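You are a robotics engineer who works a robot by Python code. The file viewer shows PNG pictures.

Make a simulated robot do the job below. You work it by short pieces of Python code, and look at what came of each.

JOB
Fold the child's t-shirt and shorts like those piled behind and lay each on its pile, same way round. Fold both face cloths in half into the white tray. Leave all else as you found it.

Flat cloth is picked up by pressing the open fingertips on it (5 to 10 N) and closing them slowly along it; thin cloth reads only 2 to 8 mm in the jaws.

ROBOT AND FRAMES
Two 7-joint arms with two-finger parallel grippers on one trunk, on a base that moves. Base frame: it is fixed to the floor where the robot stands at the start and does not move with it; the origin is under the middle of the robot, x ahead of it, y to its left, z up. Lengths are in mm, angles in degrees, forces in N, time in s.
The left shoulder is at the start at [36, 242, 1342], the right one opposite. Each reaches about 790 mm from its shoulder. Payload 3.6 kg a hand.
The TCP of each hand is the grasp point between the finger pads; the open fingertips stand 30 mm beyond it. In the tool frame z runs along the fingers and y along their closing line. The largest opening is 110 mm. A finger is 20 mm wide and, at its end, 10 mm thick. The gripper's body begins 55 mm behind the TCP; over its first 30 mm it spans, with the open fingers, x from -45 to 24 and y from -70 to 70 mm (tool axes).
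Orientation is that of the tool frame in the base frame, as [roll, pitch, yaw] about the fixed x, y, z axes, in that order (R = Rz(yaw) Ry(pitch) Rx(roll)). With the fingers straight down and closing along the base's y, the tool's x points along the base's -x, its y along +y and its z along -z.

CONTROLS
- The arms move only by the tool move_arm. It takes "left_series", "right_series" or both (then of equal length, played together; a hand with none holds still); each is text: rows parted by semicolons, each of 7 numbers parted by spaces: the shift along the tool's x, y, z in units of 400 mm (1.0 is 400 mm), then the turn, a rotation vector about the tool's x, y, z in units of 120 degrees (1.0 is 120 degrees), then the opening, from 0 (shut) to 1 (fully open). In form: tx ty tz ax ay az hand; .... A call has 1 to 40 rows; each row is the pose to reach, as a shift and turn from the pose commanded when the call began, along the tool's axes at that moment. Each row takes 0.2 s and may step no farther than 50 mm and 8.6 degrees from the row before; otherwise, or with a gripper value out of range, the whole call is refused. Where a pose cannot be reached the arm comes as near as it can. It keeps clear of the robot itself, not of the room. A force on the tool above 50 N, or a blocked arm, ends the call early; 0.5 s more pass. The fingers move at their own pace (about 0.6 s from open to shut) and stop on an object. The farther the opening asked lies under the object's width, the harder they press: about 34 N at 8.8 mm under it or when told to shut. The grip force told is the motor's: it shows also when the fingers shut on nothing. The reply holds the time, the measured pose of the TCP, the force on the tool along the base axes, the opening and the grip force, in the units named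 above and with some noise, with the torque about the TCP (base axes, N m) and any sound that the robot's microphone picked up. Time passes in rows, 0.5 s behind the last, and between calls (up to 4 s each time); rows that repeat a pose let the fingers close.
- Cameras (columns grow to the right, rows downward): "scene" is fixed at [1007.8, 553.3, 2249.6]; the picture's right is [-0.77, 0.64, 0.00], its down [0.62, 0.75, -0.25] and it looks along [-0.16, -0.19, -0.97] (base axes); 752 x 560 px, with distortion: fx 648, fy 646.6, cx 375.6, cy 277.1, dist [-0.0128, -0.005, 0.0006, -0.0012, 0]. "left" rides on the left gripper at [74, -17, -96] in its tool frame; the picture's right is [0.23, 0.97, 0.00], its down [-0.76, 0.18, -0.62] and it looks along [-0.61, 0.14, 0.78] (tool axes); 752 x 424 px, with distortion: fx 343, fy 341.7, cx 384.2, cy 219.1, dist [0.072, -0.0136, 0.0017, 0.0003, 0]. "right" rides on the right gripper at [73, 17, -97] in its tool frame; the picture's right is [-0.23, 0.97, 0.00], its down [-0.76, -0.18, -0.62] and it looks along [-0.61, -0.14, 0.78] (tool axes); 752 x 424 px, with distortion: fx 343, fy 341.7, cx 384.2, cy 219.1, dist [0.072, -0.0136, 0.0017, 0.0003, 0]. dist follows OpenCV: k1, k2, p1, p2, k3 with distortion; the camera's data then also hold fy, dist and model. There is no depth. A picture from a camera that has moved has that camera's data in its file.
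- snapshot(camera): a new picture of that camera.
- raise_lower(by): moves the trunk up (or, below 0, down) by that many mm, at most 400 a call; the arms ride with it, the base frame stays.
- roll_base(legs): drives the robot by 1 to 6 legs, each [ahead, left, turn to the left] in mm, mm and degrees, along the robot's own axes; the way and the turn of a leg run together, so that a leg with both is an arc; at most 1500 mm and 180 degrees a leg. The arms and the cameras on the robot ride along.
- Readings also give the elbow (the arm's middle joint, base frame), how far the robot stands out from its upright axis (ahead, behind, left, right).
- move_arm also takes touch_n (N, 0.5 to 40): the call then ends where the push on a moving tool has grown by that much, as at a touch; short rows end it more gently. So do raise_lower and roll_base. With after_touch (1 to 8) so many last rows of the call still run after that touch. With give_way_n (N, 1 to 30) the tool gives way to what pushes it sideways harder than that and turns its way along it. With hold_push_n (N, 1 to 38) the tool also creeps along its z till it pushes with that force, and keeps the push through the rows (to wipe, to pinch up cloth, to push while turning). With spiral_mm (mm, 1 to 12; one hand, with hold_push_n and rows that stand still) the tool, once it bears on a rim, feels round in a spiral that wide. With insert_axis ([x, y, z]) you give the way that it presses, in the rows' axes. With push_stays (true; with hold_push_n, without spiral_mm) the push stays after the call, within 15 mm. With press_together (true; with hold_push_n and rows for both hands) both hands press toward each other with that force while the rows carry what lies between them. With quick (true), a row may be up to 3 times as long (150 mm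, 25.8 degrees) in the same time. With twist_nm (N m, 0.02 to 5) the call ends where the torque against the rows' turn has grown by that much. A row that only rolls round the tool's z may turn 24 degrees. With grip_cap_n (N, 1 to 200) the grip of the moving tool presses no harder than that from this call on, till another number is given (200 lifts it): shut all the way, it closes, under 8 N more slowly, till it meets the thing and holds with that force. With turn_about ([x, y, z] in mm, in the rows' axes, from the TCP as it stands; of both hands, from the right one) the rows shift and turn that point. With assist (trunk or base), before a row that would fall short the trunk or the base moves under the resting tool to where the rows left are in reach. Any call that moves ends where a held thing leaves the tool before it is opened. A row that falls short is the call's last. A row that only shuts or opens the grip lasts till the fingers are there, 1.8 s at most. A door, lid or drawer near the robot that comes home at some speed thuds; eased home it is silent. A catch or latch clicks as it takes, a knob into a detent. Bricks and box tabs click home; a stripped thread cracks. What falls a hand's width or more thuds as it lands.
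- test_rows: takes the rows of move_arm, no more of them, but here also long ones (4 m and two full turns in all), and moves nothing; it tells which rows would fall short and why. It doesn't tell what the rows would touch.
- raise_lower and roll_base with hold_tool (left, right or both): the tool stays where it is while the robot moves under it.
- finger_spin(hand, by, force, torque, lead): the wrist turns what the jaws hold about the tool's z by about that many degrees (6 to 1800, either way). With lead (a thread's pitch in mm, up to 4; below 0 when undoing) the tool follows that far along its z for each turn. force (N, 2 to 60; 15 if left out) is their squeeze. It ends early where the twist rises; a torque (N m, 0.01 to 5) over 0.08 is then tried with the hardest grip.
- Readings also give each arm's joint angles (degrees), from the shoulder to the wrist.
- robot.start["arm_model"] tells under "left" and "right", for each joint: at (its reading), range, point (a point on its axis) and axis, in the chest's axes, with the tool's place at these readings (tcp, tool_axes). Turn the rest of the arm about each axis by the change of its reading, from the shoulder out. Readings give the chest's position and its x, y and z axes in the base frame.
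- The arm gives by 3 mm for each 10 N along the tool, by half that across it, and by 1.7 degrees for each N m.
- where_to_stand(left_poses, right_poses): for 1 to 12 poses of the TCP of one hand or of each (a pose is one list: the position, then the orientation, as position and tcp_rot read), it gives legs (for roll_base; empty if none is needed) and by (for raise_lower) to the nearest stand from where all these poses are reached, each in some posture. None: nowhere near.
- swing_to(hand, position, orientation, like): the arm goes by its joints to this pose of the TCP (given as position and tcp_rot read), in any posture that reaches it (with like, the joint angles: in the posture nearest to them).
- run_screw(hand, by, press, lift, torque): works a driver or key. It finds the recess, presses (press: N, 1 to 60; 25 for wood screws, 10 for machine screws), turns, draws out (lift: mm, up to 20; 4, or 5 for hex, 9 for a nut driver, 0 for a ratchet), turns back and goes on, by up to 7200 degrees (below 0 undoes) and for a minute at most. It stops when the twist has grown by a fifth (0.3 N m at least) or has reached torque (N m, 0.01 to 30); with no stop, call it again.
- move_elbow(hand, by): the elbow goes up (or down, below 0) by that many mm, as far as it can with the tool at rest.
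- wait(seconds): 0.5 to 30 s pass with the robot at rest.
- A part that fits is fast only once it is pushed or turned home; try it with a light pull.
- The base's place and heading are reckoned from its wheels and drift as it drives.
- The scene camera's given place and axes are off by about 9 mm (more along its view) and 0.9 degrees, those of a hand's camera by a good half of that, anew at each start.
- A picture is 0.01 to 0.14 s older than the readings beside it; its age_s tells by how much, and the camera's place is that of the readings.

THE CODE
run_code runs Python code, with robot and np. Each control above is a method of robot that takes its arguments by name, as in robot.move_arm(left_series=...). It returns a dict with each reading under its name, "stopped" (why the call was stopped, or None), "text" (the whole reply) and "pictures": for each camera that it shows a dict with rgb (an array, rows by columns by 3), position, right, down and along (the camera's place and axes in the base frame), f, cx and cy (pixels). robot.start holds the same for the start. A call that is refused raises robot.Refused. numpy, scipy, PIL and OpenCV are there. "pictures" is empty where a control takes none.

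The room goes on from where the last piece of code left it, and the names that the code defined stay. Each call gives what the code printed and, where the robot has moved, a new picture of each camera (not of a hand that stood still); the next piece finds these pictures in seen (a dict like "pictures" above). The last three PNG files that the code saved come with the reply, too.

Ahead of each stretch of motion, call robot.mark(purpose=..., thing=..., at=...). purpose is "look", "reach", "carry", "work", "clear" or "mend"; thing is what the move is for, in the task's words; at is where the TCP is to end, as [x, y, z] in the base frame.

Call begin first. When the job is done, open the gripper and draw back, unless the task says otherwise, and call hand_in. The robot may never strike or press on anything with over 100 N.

Request:
begin()

```text
The code runs in /workdir/runs/start0.
clock: 0.0
left_position: [362.2, 247.9, 1028.5]
left_tcp_rot: [-179.7, 0.1, -173.4]
left_force: [0.0, 0.0, 0.0]
left_moment: [0.0, 0.0, 0.0]
left_opening: 110.0
left_finger_force: 0.1
left_joint angles: [46.7, 54.2, -59.6, 120.7, 102.7, -116.1, 103.7]
left_elbow: [188.0, 480.1, 1207.0]
right_position: [381.7, -53.5, 910.4]
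right_tcp_rot: [180.0, -0.2, -173.0]
right_force: [0.0, 0.0, 0.0]
right_moment: [0.0, 0.0, 0.0]
right_opening: 110.0
right_finger_force: 0.1
right_joint angles: [16.4, -5.9, -29.0, 91.1, 131.4, 135.1, 152.6]
right_elbow: [135.2, -195.2, 1049.0]
trunk travel left (down, up): [-457.0, 307.0]
robot x, y, heading: [-0.4, 2.9, 0.1]
stands out: [430.0, 310.0, 560.0, 300.0]
chest position: [16.5, 0.0, 1342.8]
chest axes: [[0.999, 0.0, -0.0443], [0.0, 1.0, -0.0001], [0.0443, 0.0001, 0.999]]
at 0 s; pictures: scene, right, left
```

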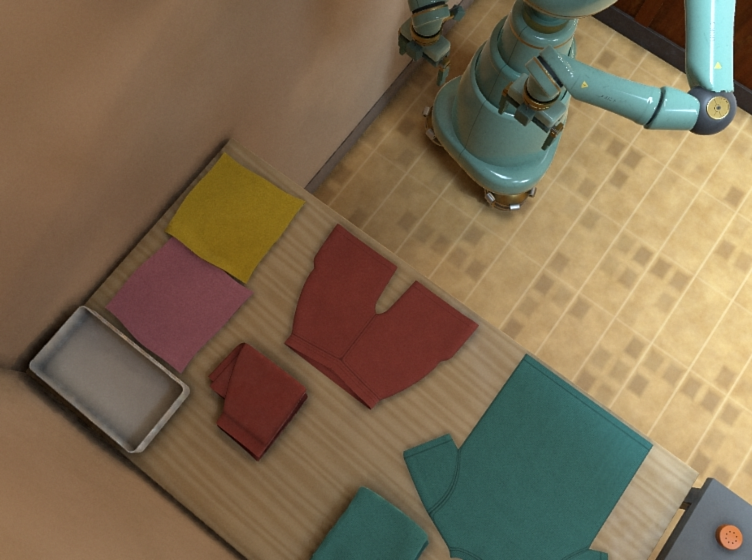

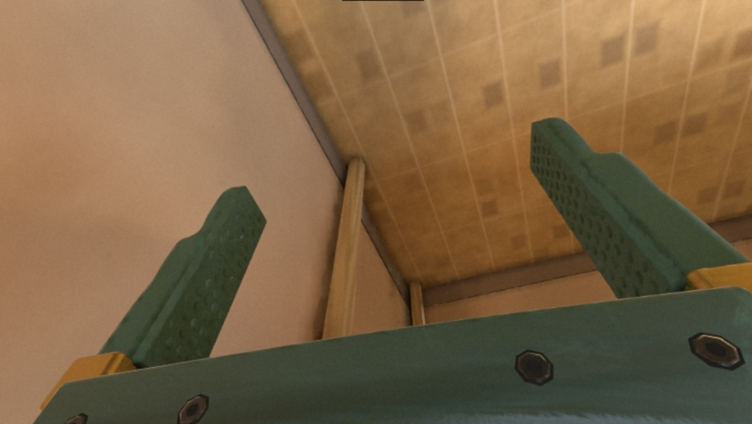

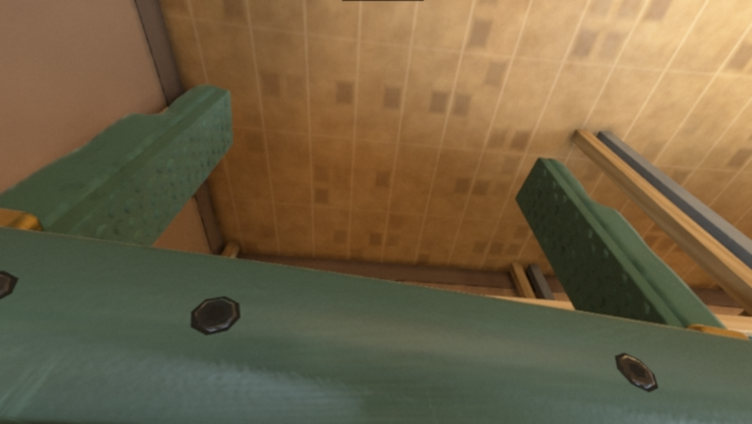

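```python
import cv2, json
from PIL import Image
s=robot.start
for k,v in s.items():
    if k not in('pictures','text'): print(k,v)
for k,p in s['pictures'].items():
    print(k,{a:(b if a!='rgb' else b.shape) for a,b in p.items()})
im=s['pictures']['scene']['rgb']
Image.fromarray(im).resize((1504,1120),Image.LANCZOS).save('a.png')
print([m for m in dir(robot) if not m.startswith('_')])
```

```text
stopped None
clock 0.0
left_position [362.2, 247.9, 1028.5]
left_tcp_rot [-179.7, 0.1, -173.4]
left_force [0.0, 0.0, 0.0]
left_moment [0.0, 0.0, 0.0]
left_opening 110.0
left_finger_force 0.1
left_joint angles [46.7, 54.2, -59.6, 120.7, 102.7, -116.1, 103.7]
left_elbow [188.0, 480.1, 1207.0]
right_position [381.7, -53.5, 910.4]
right_tcp_rot [180.0, -0.2, -173.0]
right_force [0.0, 0.0, 0.0]
right_moment [0.0, 0.0, 0.0]
right_opening 110.0
right_finger_force 0.1
right_joint angles [16.4, -5.9, -29.0, 91.1, 131.4, 135.1, 152.6]
right_elbow [135.2, -195.2, 1049.0]
trunk travel left (down, up) [-457.0, 307.0]
robot x, y, heading [-0.4, 2.9, 0.1]
stands out [430.0, 310.0, 560.0, 300.0]
chest position [16.5, 0.0, 1342.8]
chest axes [[0.999, 0.0, -0.0443], [0.0, 1.0, -0.0001], [0.0443, 0.0001, 0.999]]
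arm_model {'left': {'at': [46.66, 54.21, -59.61, 120.72, 102.69, -116.13, 103.68], 'range': [[-66.0, 170.0], [-23.0, 147.0], [-147.0, 147.0], [2.0, 144.0], [-164.0, 164.0], [-164.0, 164.0], [-172.0, 172.0]], 'point': [[19.5, 173.5, 0.3], [19.5, 241.5, 0.3], [59.3, 317.4, -37.3], [177.2, 479.9, -128.1], [248.5, 414.6, -129.9], [350.0, 248.5, -108.6], [352.7, 248.2, -163.5]], 'axis': [[0.0, -1.0, -0.0001], [0.686, -0.0001, 0.7276], [-0.4255, -0.8112, 0.4011], [-0.2933, -0.2957, -0.9092], [-0.5187, 0.8481, -0.1085], [-0.8821, 0.109, 0.4583], [-0.0476, 0.0044, 0.9989]], 'slides': [False, False, False, False, False, False, False], 'tcp': [359.1, 247.6, -298.4], 'tool_axes': [[-0.9923, -0.115, -0.0467], [-0.1146, 0.9934, -0.0098], [0.0476, -0.0044, -0.9989]]}, 'right': {'at': [16.45, -5.95, -29.05, 91.14, 131.36, 135.11, 152.63], 'range': [[-66.0, 170.0], [-23.0, 147.0], [-147.0, 147.0], [2.0, 144.0], [-164.0, 164.0], [-164.0, 164.0], [-172.0, 172.0]], 'point': [[19.5, -173.9, 0.2], [19.5, -241.9, 0.2], [45.9, -232.2, -89.1], [131.5, -195.5, -288.7], [215.6, -147.9, -287.4], [375.9, -53.7, -225.7], [378.2, -53.7, -280.6]], 'axis': [[0.0, -1.0, -0.0001], [-0.959, 0.0, -0.2834], [0.2819, 0.1037, -0.9538], [0.4913, -0.8695, 0.0506], [0.8183, 0.4807, 0.315], [0.322, 0.8117, -0.4874], [0.0412, -0.0001, -0.9992]], 'slides': [False, False, False, False, False, False, False], 'tcp': [383.7, -53.7, -415.5], 'tool_axes': [[-0.9917, -0.1216, -0.0409], [-0.1215, 0.9926, -0.0051], [0.0412, -0.0001, -0.9992]]}}
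scene {'position': array([1007.8,  553.3, 2249.6]), 'right': array([-0.7723,  0.6353,  0.    ]), 'down': array([ 0.6152,  0.7479, -0.2492]), 'along': array([-0.1583, -0.1925, -0.9684]), 'f': 648.0, 'cx': 375.6, 'cy': 277.1, 'fy': 646.6, 'dist': array([-0.0128, -0.005 ,  0.0006, -0.0012,  0.    ]), 'model': 'radial', 'age_s': 0.099, 'rgb': (560, 752, 3)}
right {'position': array([ 307.8,  -45.6, 1008.4]), 'right': array([ 0.1067,  0.9943, -0.0022]), 'down': array([ 0.7789, -0.0822,  0.6218]), 'along': array([ 0.618 , -0.0681, -0.7833]), 'f': 343.0, 'cx': 384.2, 'cy': 219.1, 'fy': 341.7, 'dist': array([ 0.072 , -0.0136,  0.0017,  0.0003,  0.    ]), 'model': 'radial', 'age_s': 0.075, 'rgb': (424, 752, 3)}
left {'position': array([ 289.8,  223.1, 1125. ]), 'right': array([-0.3379,  0.9412, -0.0071]), 'down': array([0.7336, 0.2682, 0.6244]), 'along': array([ 0.5896,  0.2057, -0.781 ]), 'f': 343.0, 'cx': 384.2, 'cy': 219.1, 'fy': 341.7, 'dist': array([ 0.072 , -0.0136,  0.0017,  0.0003,  0.    ]), 'model': 'radial', 'age_s': 0.102, 'rgb': (424, 752, 3)}
['Refused', 'start']
at 0 s; pictures: a.png
```

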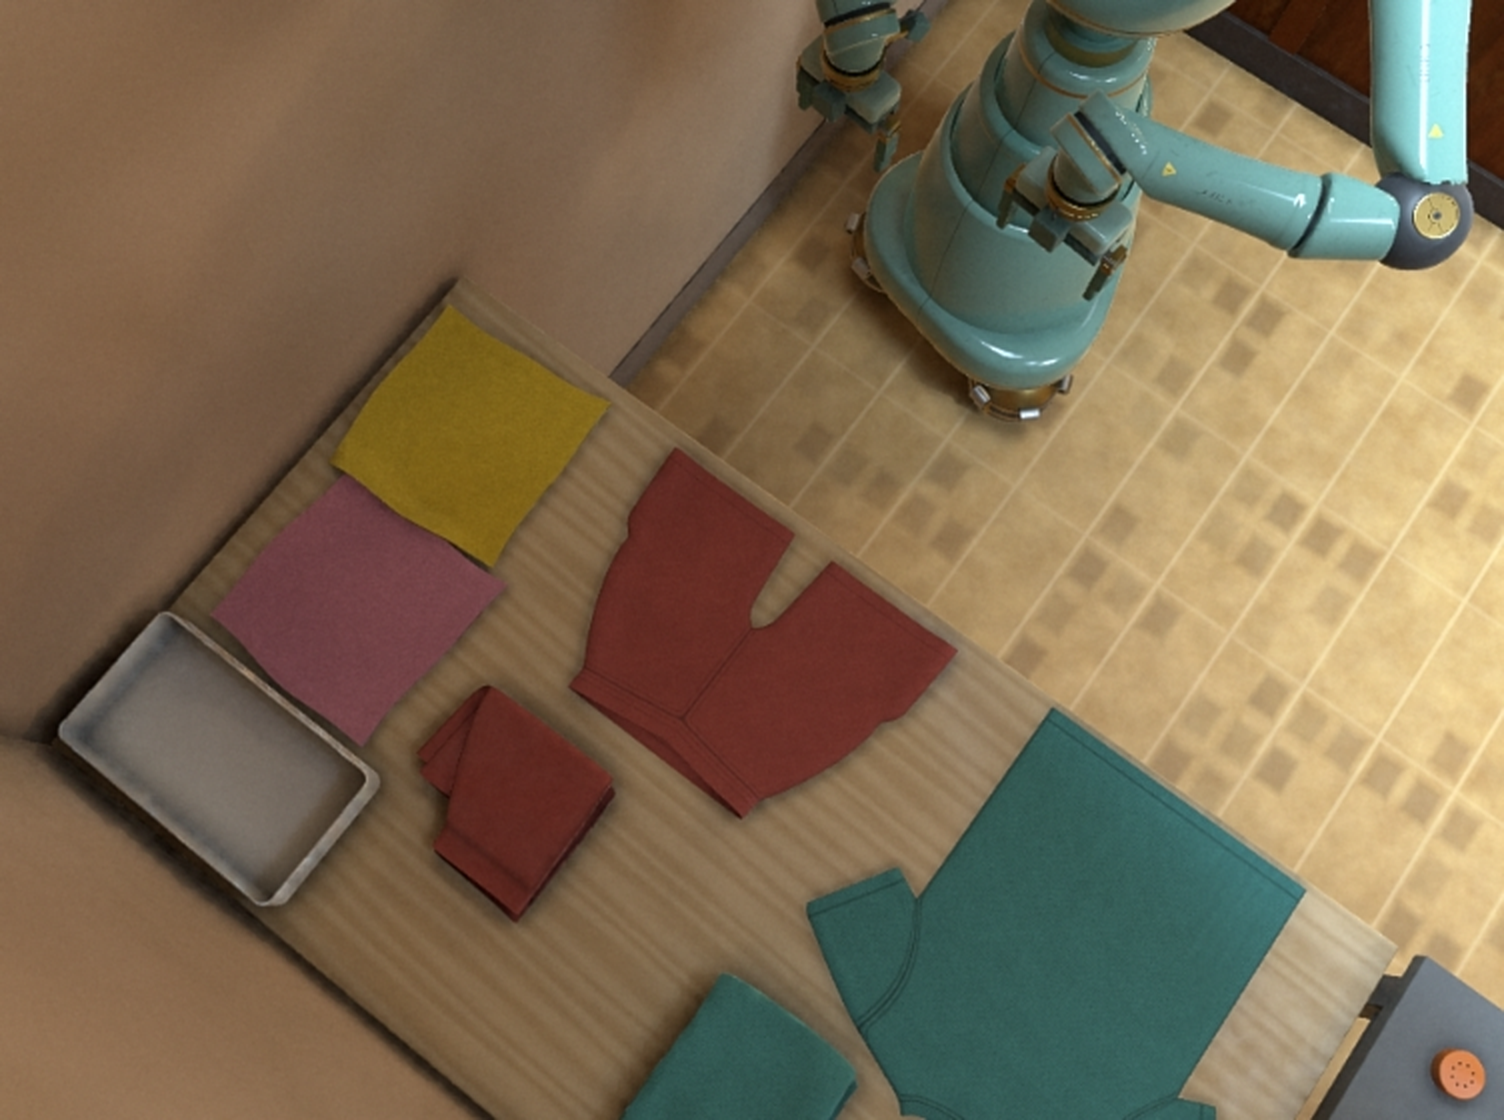

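```python
from scipy.spatial.transform import Rotation as Rot
def Kof(p): return np.array([[p['f'],0,p['cx']],[0,p['fy'],p['cy']],[0,0,1.]])
def Rof(p): return np.array([p['right'],p['down'],p['along']],float)
def ray(p,u,v):
    n=cv2.undistortPoints(np.array([[[u,v]]],float),Kof(p),np.array(p['dist'],float))[0,0]
    d=Rof(p).T@np.array([n[0],n[1],1.]); return d/np.linalg.norm(d)
def hit(p,u,v,z):
    d=ray(p,u,v); o=np.array(p['position'],float); return o+d*(z-o[2])/d[2]
def proj(p,P):
    P=np.atleast_2d(np.array(P,float)); c=(P-np.array(p['position']))@Rof(p).T
    x=c[:,0]/c[:,2]; y=c[:,1]/c[:,2]; k1,k2,p1,p2,k3=p['dist']; r2=x*x+y*y
    rad=1+k1*r2+k2*r2*r2+k3*r2**3
    xd=x*rad+2*p1*x*y+p2*(r2+2*x*x); yd=y*rad+p1*(r2+2*y*y)+2*p2*x*y
    uv=np.stack([p['f']*xd+p['cx'],p['fy']*yd+p['cy']],1)
    uv[(c[:,2]<=1)|(r2>3.5)]=-1000
    return uv
def ortho(p,z,x0,x1,y0,y1,sc=1.0,grid=50,name=None,gain=1.0):
    # up = +x, left = +y
    xs=np.arange(x1,x0,-1/sc); ys=np.arange(y1,y0,-1/sc)
    X,Y=np.meshgrid(xs,ys,indexing='ij')
    uv=proj(p,np.stack([X.ravel(),Y.ravel(),np.full(X.size,z)],1)).astype(np.float32)
    im=cv2.remap(p['rgb'],uv[:,0].reshape(X.shape),uv[:,1].reshape(X.shape),cv2.INTER_CUBIC)
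    im=np.clip(im.astype(float)*gain,0,255).astype(np.uint8)
    if grid:
        ov=im.copy()
        for x in range(int(np.ceil(x0/grid))*grid,int(x1),grid):
            r=int((x1-x)*sc); cv2.line(ov,(0,r),(im.shape[1],r),(255,255,255),1)
        for y in range(int(np.ceil(y0/grid))*grid,int(y1),grid):
            c=int((y1-y)*sc); cv2.line(ov,(c,0),(c,im.shape[0]),(255,255,255),1)
        im=cv2.addWeighted(ov,0.22,im,0.78,0)
        for x in range(int(np.ceil(x0/grid))*grid,int(x1),grid):
            r=int((x1-x)*sc); cv2.putText(im,str(x),(2,r-2),0,0.4,(255,255,0),1)
        for y in range(int(np.ceil(y0/grid))*grid,int(y1),grid):
            c=int((y1-y)*sc); cv2.putText(im,str(y),(c+2,12),0,0.4,(255,255,0),1)
    if name: Image.fromarray(im).save(name)
    return im
S0=s['pictures']['scene'];L0=s['pictures']['left'];R0=s['pictures']['right']
print('legs',hit(R0,355,160,0),hit(R0,415,284,0),hit(L0,583,135,0),hit(L0,518,267,0),hit(L0,232,246,0), hit(L0,603,135,0))
print('wallbase',hit(S0,315,194,0),hit(S0,420,62,0),hit(R0,262,0,0),hit(R0,335,170,0))
for z in (700,750,800,850,900):
    print(z,[np.round(hit(S0,u,v,z)[:2]) for u,v in [(229,139),(698,472),(30,372),(245,558)]])
```

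```text
legs [ 845.06235291 -202.31940416    0.        ] [1481.21735744  -37.59785198    0.        ] [ 556.6611748  1032.94414525    0.        ] [1194.3640627  1199.57794748    0.        ] [1514.48720624  -63.09940315    0.        ] [ 535.26707183 1095.0116496     0.        ]
wallbase [ 610.96919653 -282.91896138    0.        ] [ -50.71544284 -458.45997058    0.        ] [ 390.46367454 -356.53124978    0.        ] [ 875.51339875 -275.23266557    0.        ]
700 [array([ 813., -287.]), array([ 475., 1076.]), array([1540.,  -98.]), array([1389.,  560.])]
750 [array([ 819., -260.]), array([ 492., 1059.]), array([1523.,  -77.]), array([1377.,  560.])]
800 [array([ 826., -233.]), array([ 510., 1043.]), array([1505.,  -56.]), array([1365.,  560.])]
850 [array([ 832., -206.]), array([ 527., 1026.]), array([1488.,  -35.]), array([1353.,  560.])]
900 [array([ 838., -179.]), array([ 544., 1009.]), array([1471.,  -14.]), array([1340.,  559.])]
at 0 s; pictures: none, as the robot has not moved
```

```python
TH=np.radians(13.9)
eu=np.array([np.cos(TH),np.sin(TH),0]); ev=np.array([-np.sin(TH),np.cos(TH),0]); ez=np.array([0,0,1.])
def B(u,v,z=0): return eu*u+ev*v+ez*z
def T(P): P=np.array(P,float); return np.array([P@eu,P@ev,P[...,2]]).T
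def orthoT(p,z,x0,x1,y0,y1,sc=1.0,grid=50,name=None,gain=1.0):
    q=dict(p); q['position']=T(p['position']); 
    for k in('right','down','along'): q[k]=T(p[k])
    return ortho(q,z,x0,x1,y0,y1,sc,grid,name,gain)
def hitT(p,u,v,z): return T(hit(p,u,v,z))
orthoT(S0,790,700,1500,-480,1000,1.0,name='a.png',gain=1.3)
im=S0['rgb'][325:475,190:330]
Image.fromarray(np.clip(im*1.8,0,255).astype(np.uint8)).resize((140*7,150*7),Image.BICUBIC).save('b.png')
im=S0['rgb'][470:560,295:455]
Image.fromarray(np.clip(im*1.8,0,255).astype(np.uint8)).resize((160*7,90*7),Image.BICUBIC).save('c.png')
```

```text
at 0 s; pictures: a.png, b.png, c.png
```

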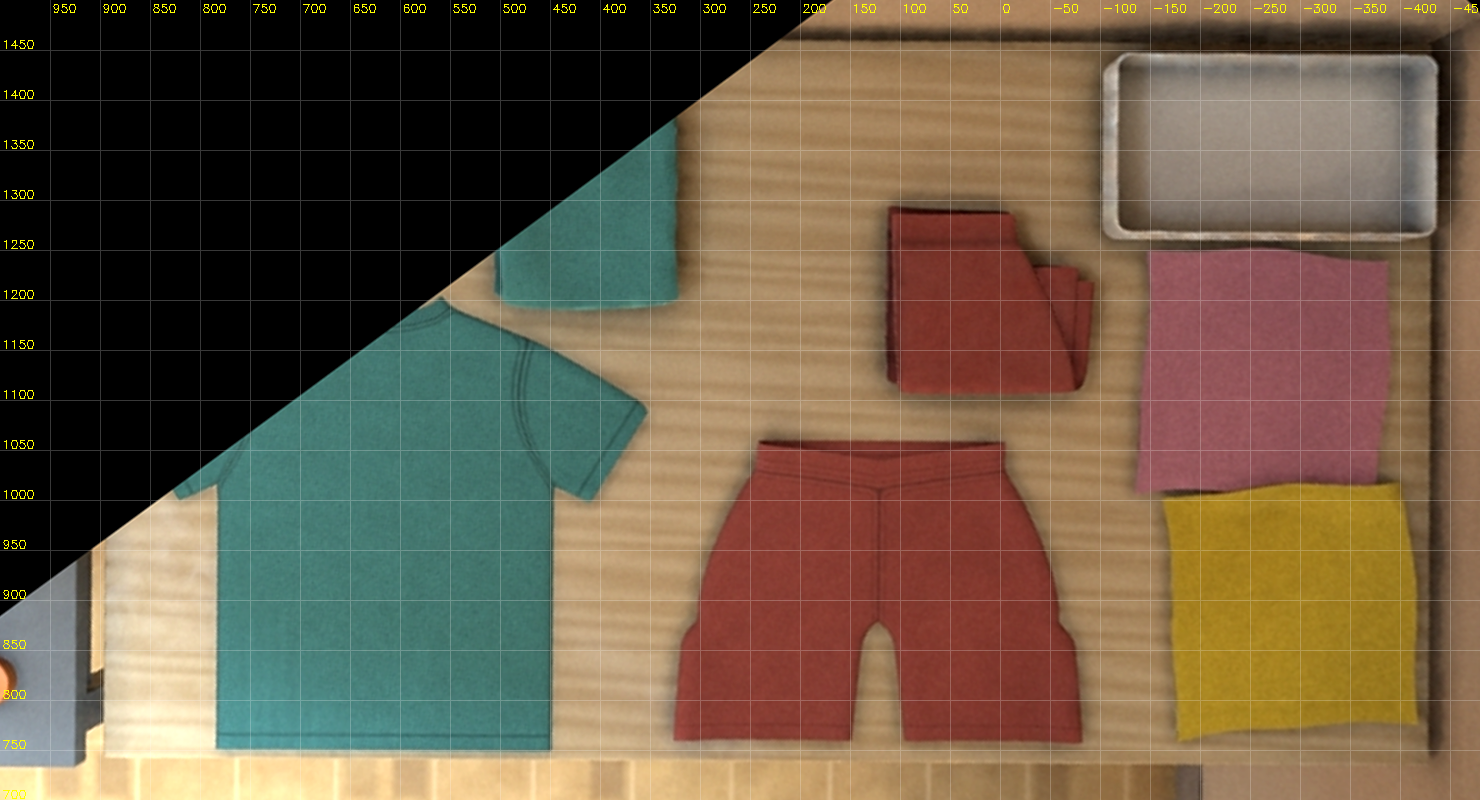

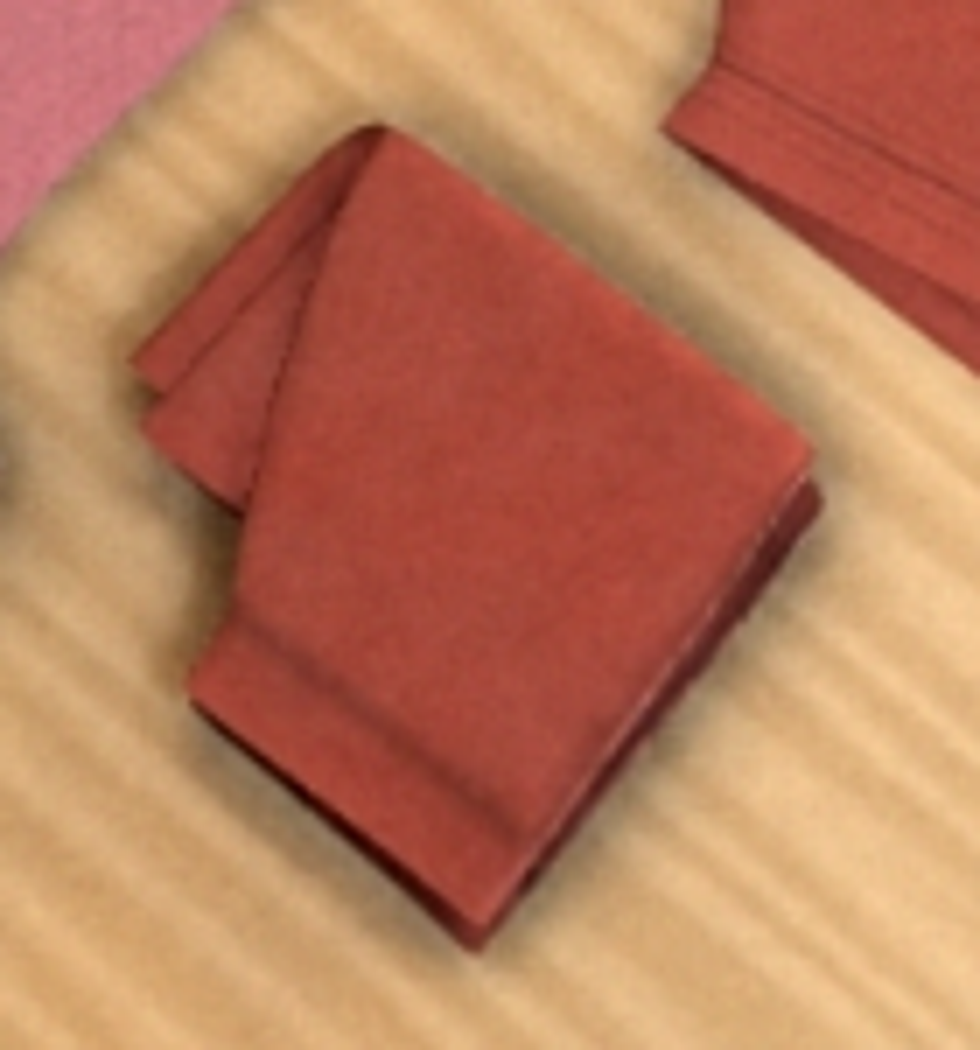

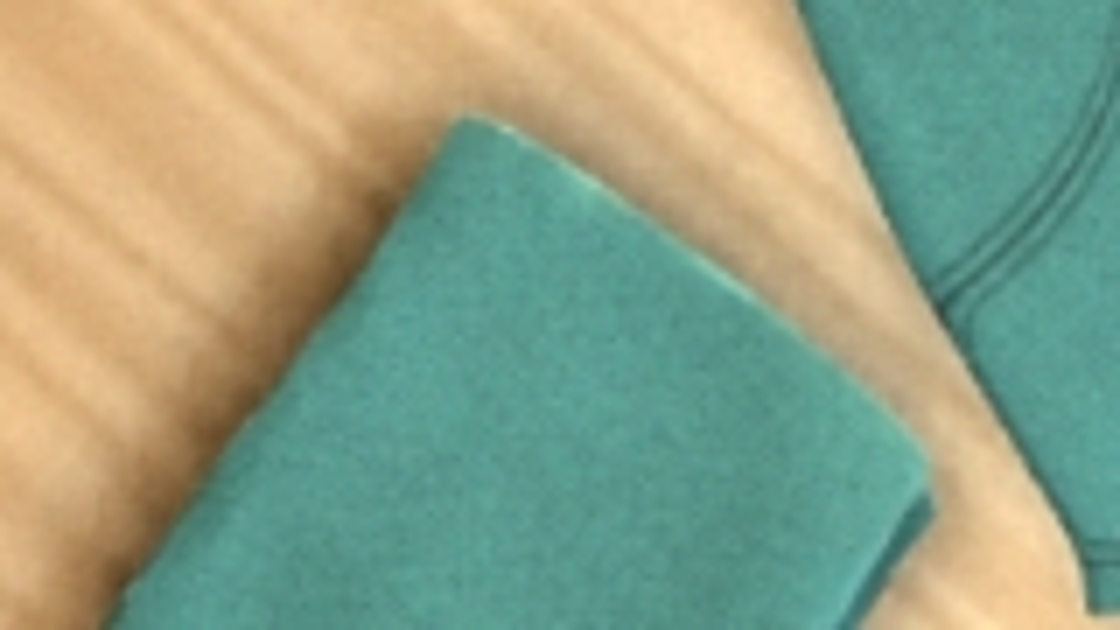

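```python
YAW0=-180+13.9
def Rdown(yaw=0,tilt=0,side=0):
    # yaw: turn about vertical from table-aligned; tilt: fingertips lean toward +u ; side: fingertips lean toward +v
    R=Rot.from_euler('xyz',[180,0,-180+yaw],degrees=True)
    R=Rot.from_euler('x',side,degrees=True)*Rot.from_euler('y',-tilt,degrees=True)*R
    return Rot.from_euler('z',13.9,degrees=True)*R
def pose(u,v,z,R): return list(map(float,np.round(B(u,v,z),1)))+list(map(float,np.round(R.as_euler('xyz',degrees=True),2)))
print(Rdown(0,20,0).as_matrix().round(2))
def wts(L=None,R=None):
    kw={}
    if L: kw['left_poses']=L
    if R: kw['right_poses']=R
    r=robot.where_to_stand(**kw); print(r['text']); return r
D=Rdown()
r=wts([pose(770,460,820,D),pose(770,610,820,D),pose(1070,850,820,D),pose(1070,540,820,D)],[pose(770,770,820,D),pose(770,610,820,D),pose(1070,380,820,D),pose(1070,690,820,D)])
print(r)
r=wts([pose(1400,490,860,D)],[pose(1400,340,860,D)])
r=wts([pose(1400,490,860,Rdown(0,35))],[pose(1400,340,860,Rdown(0,35))])
r=wts([pose(1200,490,860,D)],[pose(1200,340,860,D)])
```

```text
[[-0.91 -0.24  0.33]
 [-0.23  0.97  0.08]
 [-0.34  0.   -0.94]]
legs: None
by: None
{'stopped': None, 'text': 'legs: None\nby: None', 'legs': None, 'by': None, 'pictures': {}}
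legs: None
by: None
legs: None
by: None
legs: [[525.0, 600.0, 0.0], [0.0, 0.0, 15.0]]
by: -200.0
at 0 s; pictures: scene
```

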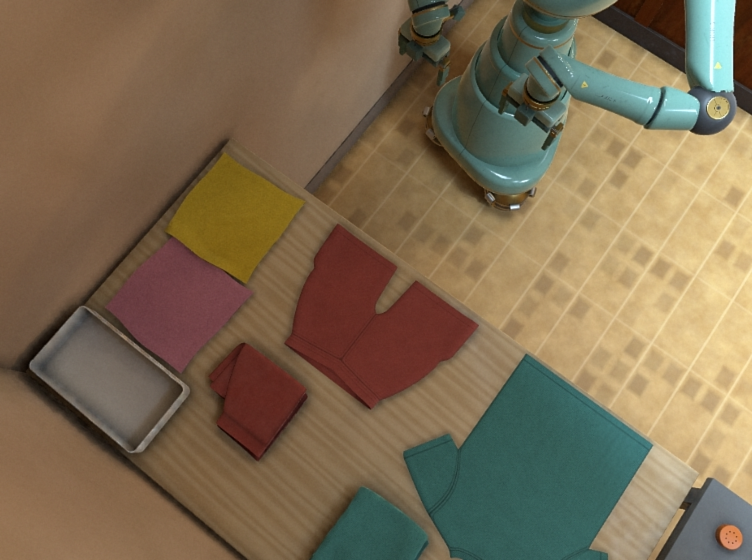

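```python
def posr(x,y,z,yaw=0,tilt=0,side=0):
    R=Rot.from_euler('z',-13.9,degrees=True)*Rdown(yaw,tilt,side)
    return [float(x),float(y),float(z)]+list(map(float,np.round(R.as_euler('xyz',degrees=True),2)))
for tilt in (0,30,50):
  for x in (500,600,700,800,900,1000):
    r=robot.where_to_stand(left_poses=[posr(x,90,850,0,tilt)],right_poses=[posr(x,-90,850,0,tilt)])
    print(tilt,x,r['legs'],r['by'])
```

```text
0 500 [] -200.0
0 600 [[75.0, 0.0, 0.0]] -200.0
0 700 [[150.0, 0.0, 0.0]] -300.0
0 800 [[225.0, 0.0, 0.0]] -300.0
0 900 [[375.0, 0.0, 0.0]] -200.0
0 1000 [[450.0, 0.0, 0.0]] -300.0
30 500 [] -100.0
30 600 [] -200.0
30 700 [] -400.0
30 800 [[150.0, 0.0, 0.0]] -300.0
30 900 [[225.0, 0.0, 0.0]] -300.0
30 1000 [[300.0, 0.0, 0.0]] -400.0
50 500 [] -100.0
50 600 [] -200.0
50 700 [] -300.0
50 800 [[75.0, 0.0, 0.0]] -300.0
50 900 [[150.0, 0.0, 0.0]] -400.0
50 1000 [[225.0, 0.0, 0.0]] -400.0
at 0 s; pictures: scene
```

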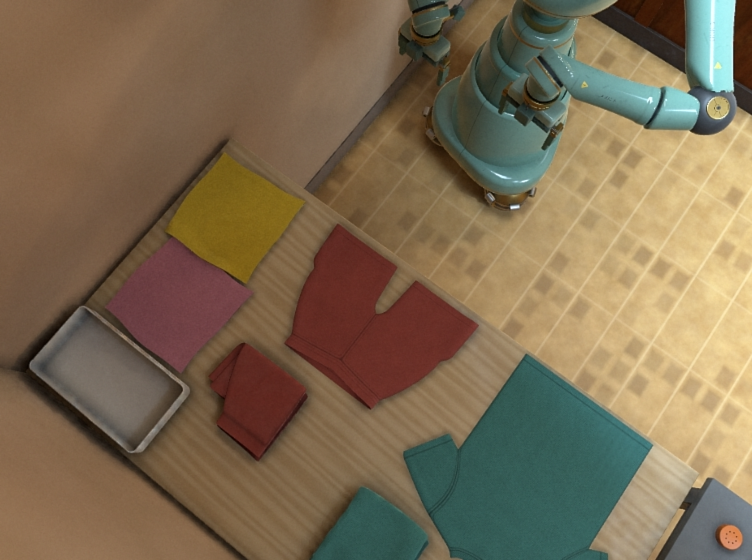

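```python
def circ(c,r,n=60): 
    a=np.linspace(0,2*np.pi,n); return np.stack([c[0]+r*np.cos(a),c[1]+r*np.sin(a),np.full(n,c[2])],1)
k=4; x0,y0=380,0
im=np.array(Image.fromarray(S0['rgb'][0:230,380:680]).resize((300*k,230*k),Image.BICUBIC))
Image.fromarray(im).save('b.png')
for z,r,col in [(0,300,(255,0,0)),(200,200,(255,255,0)),(400,150,(0,255,0)),(600,120,(0,0,255)),(790,100,(255,0,255)),(1000,100,(255,255,255))]:
    uv=(proj(S0,circ([0,0,z],r))-[x0,y0])*k
    cv2.polylines(im,[uv.astype(np.int32)],False,col,1)
Image.fromarray(im).save('a.png')
print(hit(S0,505,200,60),hit(S0,432,125,60))
```

```text
[106.7744615  192.31360949  60.        ] [ 115.79254617 -200.73881482   60.        ]
at 0 s; pictures: b.png, a.png
```

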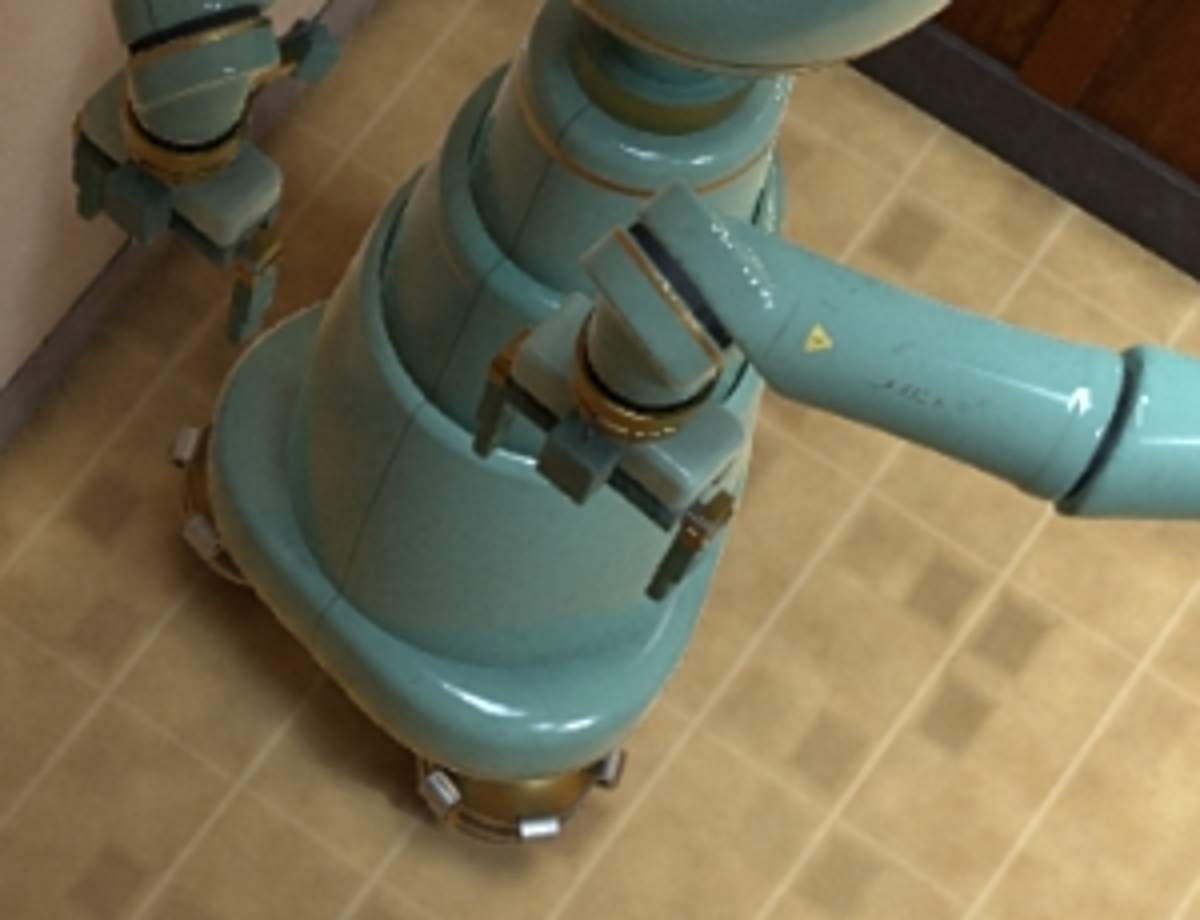

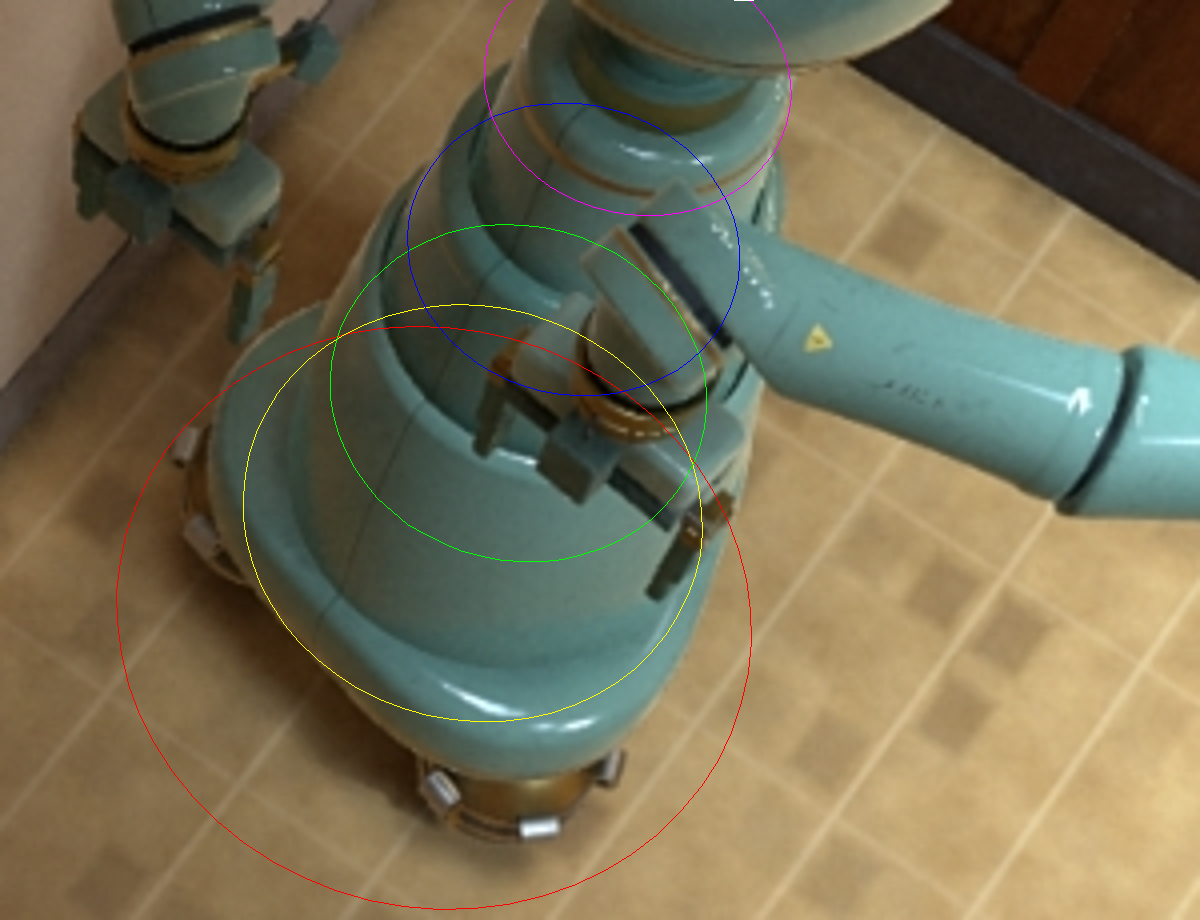

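```python
from scipy.spatial.transform import Slerp
ST={'r':s}
def upd(r):
    if 'left_position' in r: ST['r']=r
    return r
def cur(h):
    r=ST['r']; return np.array(r[h+'_position'],float), Rot.from_euler('xyz',r[h+'_tcp_rot'],degrees=True)
def rowstr(p0,R0,seq):
    out=[]
    for p,R,o in seq:
        d=R0.inv().apply(p-p0)/400; a=(R0.inv()*R).as_rotvec(degrees=True)/120
        out.append(' '.join('%.5f'%x for x in list(d)+list(a)+[np.clip(o/110,0,1)]))
    return '; '.join(out)
def W(u,v,z,yaw=0,tilt=0,side=0,o=40): return (B(u,v,z),Rdown(yaw,tilt,side),o)
def virt(w,st):
    # station st=(u,v,heading rel. table,chest z) -> the same pose relative to the robot as it stands now
    r=ST['r']; x,y,hd=r['robot x, y, heading']; cz=r['chest position'][2]
    Rz=Rot.from_euler('z',hd-(13.9+st[2]),degrees=True)
    p=Rz.apply(w[0]-B(st[0],st[1],0))+np.array([x,y,cz-st[3]])
    return (p,Rz*w[1],w[2])
def test(L=None,R=None,st=None,show=True):
    kw={}
    for h,seq in(('left',L),('right',R)):
        if seq:
            if st is not None: seq=[virt(w,st) for w in seq]
            kw[h+'_series']=rowstr(*cur(h),seq)
    r=robot.test_rows(**kw)
    if show: print(r['text'])
    return r
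st=(480,620,0,1150)
Lq=[W(780,560,950),W(770,470,820),W(770,530,890,side=-15),W(770,590,830,side=-30)]
Rq=[W(1050,380,950,tilt=25),W(1050,380,820,tilt=25),W(1050,527,960,tilt=25,side=-15),W(1050,670,830,tilt=25,side=-30)]
r=test(Lq,Rq,st); print(r.keys())
```

```text
right hand would fall short: row 4 (row 4: joint 7 at its end (1 is at the shoulder); short by 59.0 mm and 5.0 degrees; the last pose is in reach with the trunk moved by -200.0 mm; with assist the robot looks for a place from which the rows are in reach)
dict_keys(['stopped', 'text', 'right hand would fall short', 'pictures'])
at 0 s; pictures: scene
```

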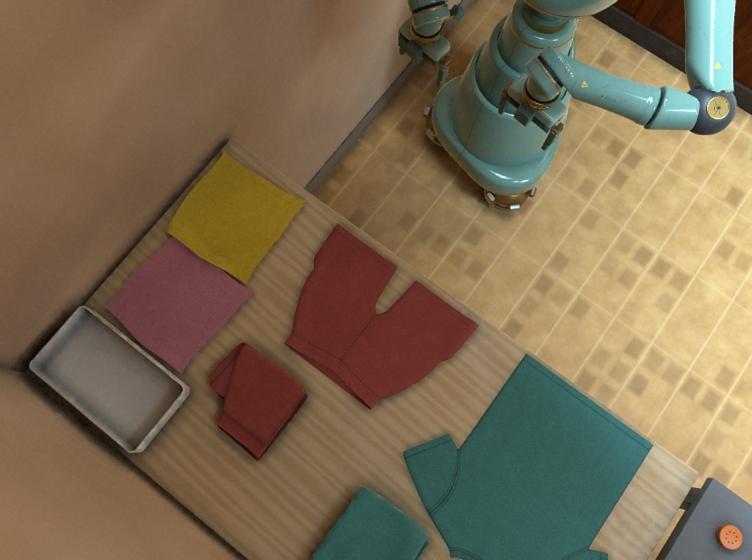

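```python
AM=s['arm_model']
def rodr(a,t):
    K=np.array([[0,-a[2],a[1]],[a[2],0,-a[0]],[-a[1],a[0],0]]); return np.eye(3)+np.sin(t)*K+(1-np.cos(t))*K@K
for h in AM:
    m=AM[h]; m['A']=np.array(m['axis']); m['A']/=np.linalg.norm(m['A'],axis=1)[:,None]; m['P']=np.array(m['point']); m['lim']=np.array(m['range'])
    U,_,Vt=np.linalg.svd(np.array(m['tool_axes']).T); m['R0']=U@Vt
def fk(h,q):
    m=AM[h]; R=np.eye(3); t=np.zeros(3); pts=[];axs=[]
    for i in range(7):
        pts.append(R@m['P'][i]+t); axs.append(R@m['A'][i])
        Ri=rodr(m['A'][i],np.radians(q[i]-m['at'][i])); ti=m['P'][i]-Ri@m['P'][i]
        t=R@ti+t; R=R@Ri
    return R@np.array(m['tcp'])+t, R@m['R0'], np.array(pts), np.array(axs)
def ik(h,p,R,q0,it=60,ns=0.0):
    m=AM[h]; q=np.array(q0,float); lim=m['lim']
    for k in range(it):
        pp,RR,pts,axs=fk(h,q)
        e=np.r_[p-pp,200*Rot.from_matrix(R@RR.T).as_rotvec()]
        if np.linalg.norm(e)<0.3 and (ns==0 or k>8): break
        J=np.vstack([np.cross(axs,pp-pts).T,200*axs.T])
        w=np.ones(7)
        for _ in range(3):
            Jw=J*w; Ji=Jw.T@np.linalg.inv(Jw@Jw.T+25*np.eye(6)); dq=np.degrees(w*(Ji@e))
            if ns and k<8:
                x=(q-lim.mean(1))/(np.diff(lim,axis=1)[:,0]/2); g=-ns*x**5
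                dq+=w*((np.eye(7)-Ji@Jw)@g)
            bad=((q+dq<lim[:,0]+3)&(dq<0))|((q+dq>lim[:,1]-3)&(dq>0))
            if not bad.any(): break
            w[bad]=0
        dq*=min(1,15/max(1e-9,np.abs(dq).max())); q=np.clip(q+dq,lim[:,0]+3,lim[:,1]-3)
    return q,np.linalg.norm(e)
def chest(st):
    Rc=(Rot.from_euler('z',13.9+st[2],degrees=True)*Rot.from_euler('y',2.54,degrees=True)).as_matrix()
    return B(st[0],st[1],st[3])+Rot.from_euler('z',13.9+st[2],degrees=True).apply([16.5,0,0]),Rc
def solve(h,w,st,q0,ns=0):
    c,Rc=chest(st); q,e=ik(h,Rc.T@(w[0]-c),Rc.T@w[1].as_matrix(),q0,ns=ns)
    pts=fk(h,q)[2]@Rc.T+c
    return q,e,pts
def allsol(h,w,st,n=40,seed=0):
    rg=np.random.default_rng(seed); lim=AM[h]['lim']; out=[]
    for i in range(n):
        q,e,pts=solve(h,w,st,rg.uniform(lim[:,0],lim[:,1]))
        if e<1: out.append((q,T(pts[3])))
    out.sort(key=lambda a:(np.sign(a[0][5]),a[1][2]))
    for q,el in out: print(np.round(q),np.round(el))
def track(h,seq,st,q0=None,n=8,ns=6,show=True):
    q=np.array(ST['r'][h+'_joint angles'] if q0 is None else q0,float); res=[]
    c,Rc=chest(st); pp,RR,_,_=fk(h,q); prev=(Rc@pp+c,Rot.from_matrix(Rc@RR))
    for w in seq:
        sl=Slerp([0,1],Rot.concatenate([prev[1],w[1]])); em=0
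        for t in np.linspace(0,1,n+1)[1:]:
            q,e,pts=solve(h,(prev[0]+(w[0]-prev[0])*t,sl(t)),st,q,ns); em=max(em,e)
        prev=w; res.append((q,em,pts))
        if show: print(h,np.round(T(w[0])),'q',np.round(q),'err %.0f/%.0f'%(e,em),'elbow',np.round(T(pts[3])),'wrist',np.round(T(pts[5])))
    return res
track('left',Lq,st); track('right',Rq,st)
allsol('right',Rq[1],st,30)
```

```text
left [780. 560. 950.] q [ 98.   2. -97. 108. 124. -98. 135.] err 0/0 elbow [ 827.  843. 1179.] wrist [ 780.  560. 1140.]
left [770. 470. 820.] q [  76.  -15. -102.   83.  105.  -97.  131.] err 0/0 elbow [ 797.  754. 1062.] wrist [ 770.  470. 1010.]
left [770. 530. 890.] q [ 79.   6. -93. 111.  99. -91. 133.] err 0/0 elbow [ 821.  864. 1076.] wrist [ 770.  579. 1074.]
left [770. 590. 830.] q [ 56.  26. -85. 121.  78. -79. 114.] err 0/0 elbow [752. 973. 977.] wrist [770. 685. 995.]
right [1050.  380.  950.] q [ 45.  -8.   8.  93. 114. 142. 116.] err 0/0 elbow [747. 417. 941.] wrist [ 970.  380. 1122.]
right [1050.  380.  820.] q [ 34. -14.  16.  86. 131. 108. 131.] err 0/0 elbow [701. 444. 905.] wrist [970. 380. 992.]
right [1050.  527.  960.] q [ 49. -16. -17.  81. 102. 141. 133.] err 0/0 elbow [750. 474. 965.] wrist [ 970.  572. 1126.]
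right [1050.  670.  830.] q [ 51. -20. -45.  54. 125. 121. 167.] err 49/49 elbow [744. 503. 974.] wrist [ 943.  711. 1001.]
[  33.   -4.    5.   86.   31. -110.   31.] [698. 400. 895.]
[  33.    6.   -7.   86.   42. -110.   42.] [698. 350. 896.]
[ 33.  -4.   4.  86. 140. 110. 141.] [698. 396. 895.]
[  66.   40.  -79.   86. -150.   77. -152.] [ 749.  199. 1040.]
[  68.   40.  -81.   86. -149.   76. -150.] [ 751.  198. 1046.]
at 0 s; pictures: none, as the robot has not moved
```

```python
qR=[60,30,-60,80,95,-95,95]
for st in [(480,620,0,1150),(500,680,0,1150),(500,640,10,1150)]:
    print(st)
    track('left',Lq,st); track('right',Rq,st,q0=qR)
```

```text
(480, 620, 0, 1150)
left [780. 560. 950.] q [ 98.   2. -97. 108. 124. -98. 135.] err 0/0 elbow [ 827.  843. 1179.] wrist [ 780.  560. 1140.]
left [770. 470. 820.] q [  76.  -15. -102.   83.  105.  -97.  131.] err 0/0 elbow [ 797.  754. 1062.] wrist [ 770.  470. 1010.]
left [770. 530. 890.] q [ 79.   6. -93. 111.  99. -91. 133.] err 0/0 elbow [ 821.  864. 1076.] wrist [ 770.  579. 1074.]
left [770. 590. 830.] q [ 56.  26. -85. 121.  78. -79. 114.] err 0/0 elbow [752. 973. 977.] wrist [770. 685. 995.]
right [1050.  380.  950.] q [  73.   42.  -66.   93.   89. -101.   78.] err 0/0 elbow [ 756.  191. 1076.] wrist [ 970.  380. 1122.]
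right [1050.  380.  820.] q [ 60.  39. -69.  86.  71. -82.  70.] err 0/0 elbow [ 741.  204. 1018.] wrist [970. 380. 992.]
right [1050.  527.  960.] q [  84.   15.  -82.   81.   92. -118.   99.] err 0/0 elbow [ 822.  323. 1110.] wrist [ 970.  572. 1126.]
right [1050.  670.  830.] q [  66.  -14.  -78.   48.   58. -111.   88.] err 33/33 elbow [ 783.  481. 1022.] wrist [946. 717. 987.]
(500, 680, 0, 1150)
left [780. 560. 950.] q [ 99. -10. -96.  99. 125. -98. 137.] err 0/0 elbow [ 837.  841. 1179.] wrist [ 780.  560. 1140.]
left [770. 470. 820.] q [ 69. -19. -96.  79.  98. -99. 130.] err 24/24 elbow [ 795.  791. 1031.] wrist [ 773.  503. 1009.]
left [770. 530. 890.] q [ 73.  -6. -89. 103.  98. -99. 137.] err 0/32 elbow [ 826.  862. 1048.] wrist [ 770.  579. 1074.]
left [770. 590. 830.] q [ 53.  15. -84. 116.  75. -85. 121.] err 0/0 elbow [776. 972. 955.] wrist [770. 685. 995.]
right [1050.  380.  950.] q [ 69.  51. -63.  98.  90. -98.  72.] err 0/0 elbow [ 739.  211. 1077.] wrist [ 970.  380. 1122.]
right [1050.  380.  820.] q [ 56.  48. -66.  90.  72. -79.  64.] err 0/0 elbow [ 728.  225. 1024.] wrist [970. 380. 992.]
right [1050.  527.  960.] q [  83.   27.  -82.   93.   93. -119.   99.] err 0/0 elbow [ 824.  322. 1107.] wrist [ 970.  572. 1126.]
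right [1050.  670.  830.] q [  74.   -9.  -95.   52.   78. -113.   98.] err 0/0 elbow [ 822.  517. 1049.] wrist [970. 756. 979.]
(500, 640, 10, 1150)
left [780. 560. 950.] q [  98.  -12.  -95.  100.  125. -100.  131.] err 0/0 elbow [ 804.  847. 1174.] wrist [ 780.  560. 1140.]
left [770. 470. 820.] q [  60.  -19.  -92.   84.   93. -109.  127.] err 28/28 elbow [752. 798. 995.] wrist [ 768.  509. 1008.]
left [770. 530. 890.] q [ 74.  -7. -91. 103. 100. -97. 129.] err 0/25 elbow [ 791.  867. 1053.] wrist [ 770.  579. 1074.]
left [770. 590. 830.] q [ 55.  13. -86. 115.  80. -83. 110.] err 0/0 elbow [730. 970. 963.] wrist [770. 685. 995.]
right [1050.  380.  950.] q [ 67.  64. -63. 110.  91. -98.  83.] err 0/0 elbow [ 773.  170. 1091.] wrist [ 970.  380. 1122.]
right [1050.  380.  820.] q [ 52.  60. -66. 102.  70. -79.  78.] err 0/0 elbow [ 765.  181. 1042.] wrist [970. 380. 992.]
right [1050.  527.  960.] q [  86.   35.  -85.  101.   99. -122.  112.] err 0/0 elbow [ 870.  300. 1119.] wrist [ 970.  572. 1126.]
right [1050.  670.  830.] q [  77.   -2.  -99.   59.   87. -118.  109.] err 0/0 elbow [ 863.  499. 1060.] wrist [970. 756. 979.]
at 0 s; pictures: none, as the robot has not moved
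```

```python
def station():
    r=ST['r']; x,y,hd=r['robot x, y, heading']; t=T([x,y,0]); return (t[0],t[1],hd-13.9,r['chest position'][2])
def leg_to(u,v,hd):
    x,y,h0=ST['r']['robot x, y, heading']; d=Rot.from_euler('z',-h0,degrees=True).apply(B(u,v)-[x,y,0])[:2]
    th=np.radians(13.9+hd-h0)
    if abs(th)>1e-3:
        V=np.array([[np.sin(th),-(1-np.cos(th))],[1-np.cos(th),np.sin(th)]])/th; d=np.linalg.solve(V,d)
    return [float(round(d[0],1)),float(round(d[1],1)),float(round(np.degrees(th),2))]
def rep(r,q=True):
    upd(r)
    print('stopped:',r['stopped'],'| t',r.get('clock'),'| station',np.round(station(),1))
    for h in('left','right'):
        if h+'_position' in r:
            p,R=cur(h); z=T(R.apply([0,0,1]))
            print(' ',h,np.round(T(p),1),'zax',np.round(z,2),'F',r[h+'_force'],'open',r[h+'_opening'],'grip',r[h+'_finger_force'],('q %s elbow %s'%(np.round(r[h+'_joint angles']),np.round(T(r[h+'_elbow']))) if q else ''))
    known=('left_','right_','stopped','text','pictures','clock','robot x','chest','stands','trunk')
    for k,v in r.items():
        if not k.startswith(known): print('  >>',k,v)
    return r
def mark(purpose,thing,w): robot.mark(purpose=purpose,thing=thing,at=[float(round(x,1)) for x in (w[0] if isinstance(w,tuple) else w)])
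lg=leg_to(470,630,0); print(lg)
mark('reach',"child's t-shirt",B(850,577,910))
r=rep(robot.roll_base(legs=[lg]))
print(r['text'])
```

```text
[391.9, 680.6, 13.8]
stopped: None | t 5.8 | station [ 455.5  631.4    1.8 1342.7]
  left [ 811.   890.2 1028.5] zax [ 0. -0. -1.] F [-0.2, 0.0, 0.2] open 110.0 grip 0.0 q [  47.   54.  -60.  121.  103. -116.  104.] elbow [ 630. 1117. 1207.]
  right [839.3 589.7 910.5] zax [-0. -0. -1.] F [0.0, -0.3, -0.1] open 110.0 grip 0.0 q [ 19.  -2. -33.  91. 137. 135. 158.] elbow [ 609.  423. 1050.]
clock: 5.8
left_position: [573.4, 1059.0, 1028.5]
left_tcp_rot: [-179.7, 0.1, -157.8]
left_force: [-0.2, 0.0, 0.2]
left_moment: [0.0, -0.03, 0.0]
left_opening: 110.0
left_finger_force: 0.0
left_joint angles: [46.8, 54.2, -59.6, 120.8, 102.8, -116.2, 103.8]
left_elbow: [342.9, 1235.1, 1206.8]
right_position: [673.1, 774.1, 910.5]
right_tcp_rot: [-180.0, -0.2, -157.4]
right_force: [0.0, -0.3, -0.1]
right_moment: [0.06, 0.0, 0.0]
right_opening: 110.0
right_finger_force: 0.0
right_joint angles: [18.6, -2.3, -33.3, 91.3, 137.1, 134.7, 157.6]
right_elbow: [489.1, 557.1, 1050.0]
trunk travel left (down, up): [-456.0, 307.0]
robot x, y, heading: [290.5, 722.3, 15.7]
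stands out: [430.0, 280.0, 560.0, 300.0]
chest position: [307.3, 727.6, 1342.7]
chest axes: [[0.962, 0.2693, -0.0447], [-0.2696, 0.963, -0.0006], [0.0429, 0.0126, 0.999]]
at 6 s; pictures: scene, right, left
```

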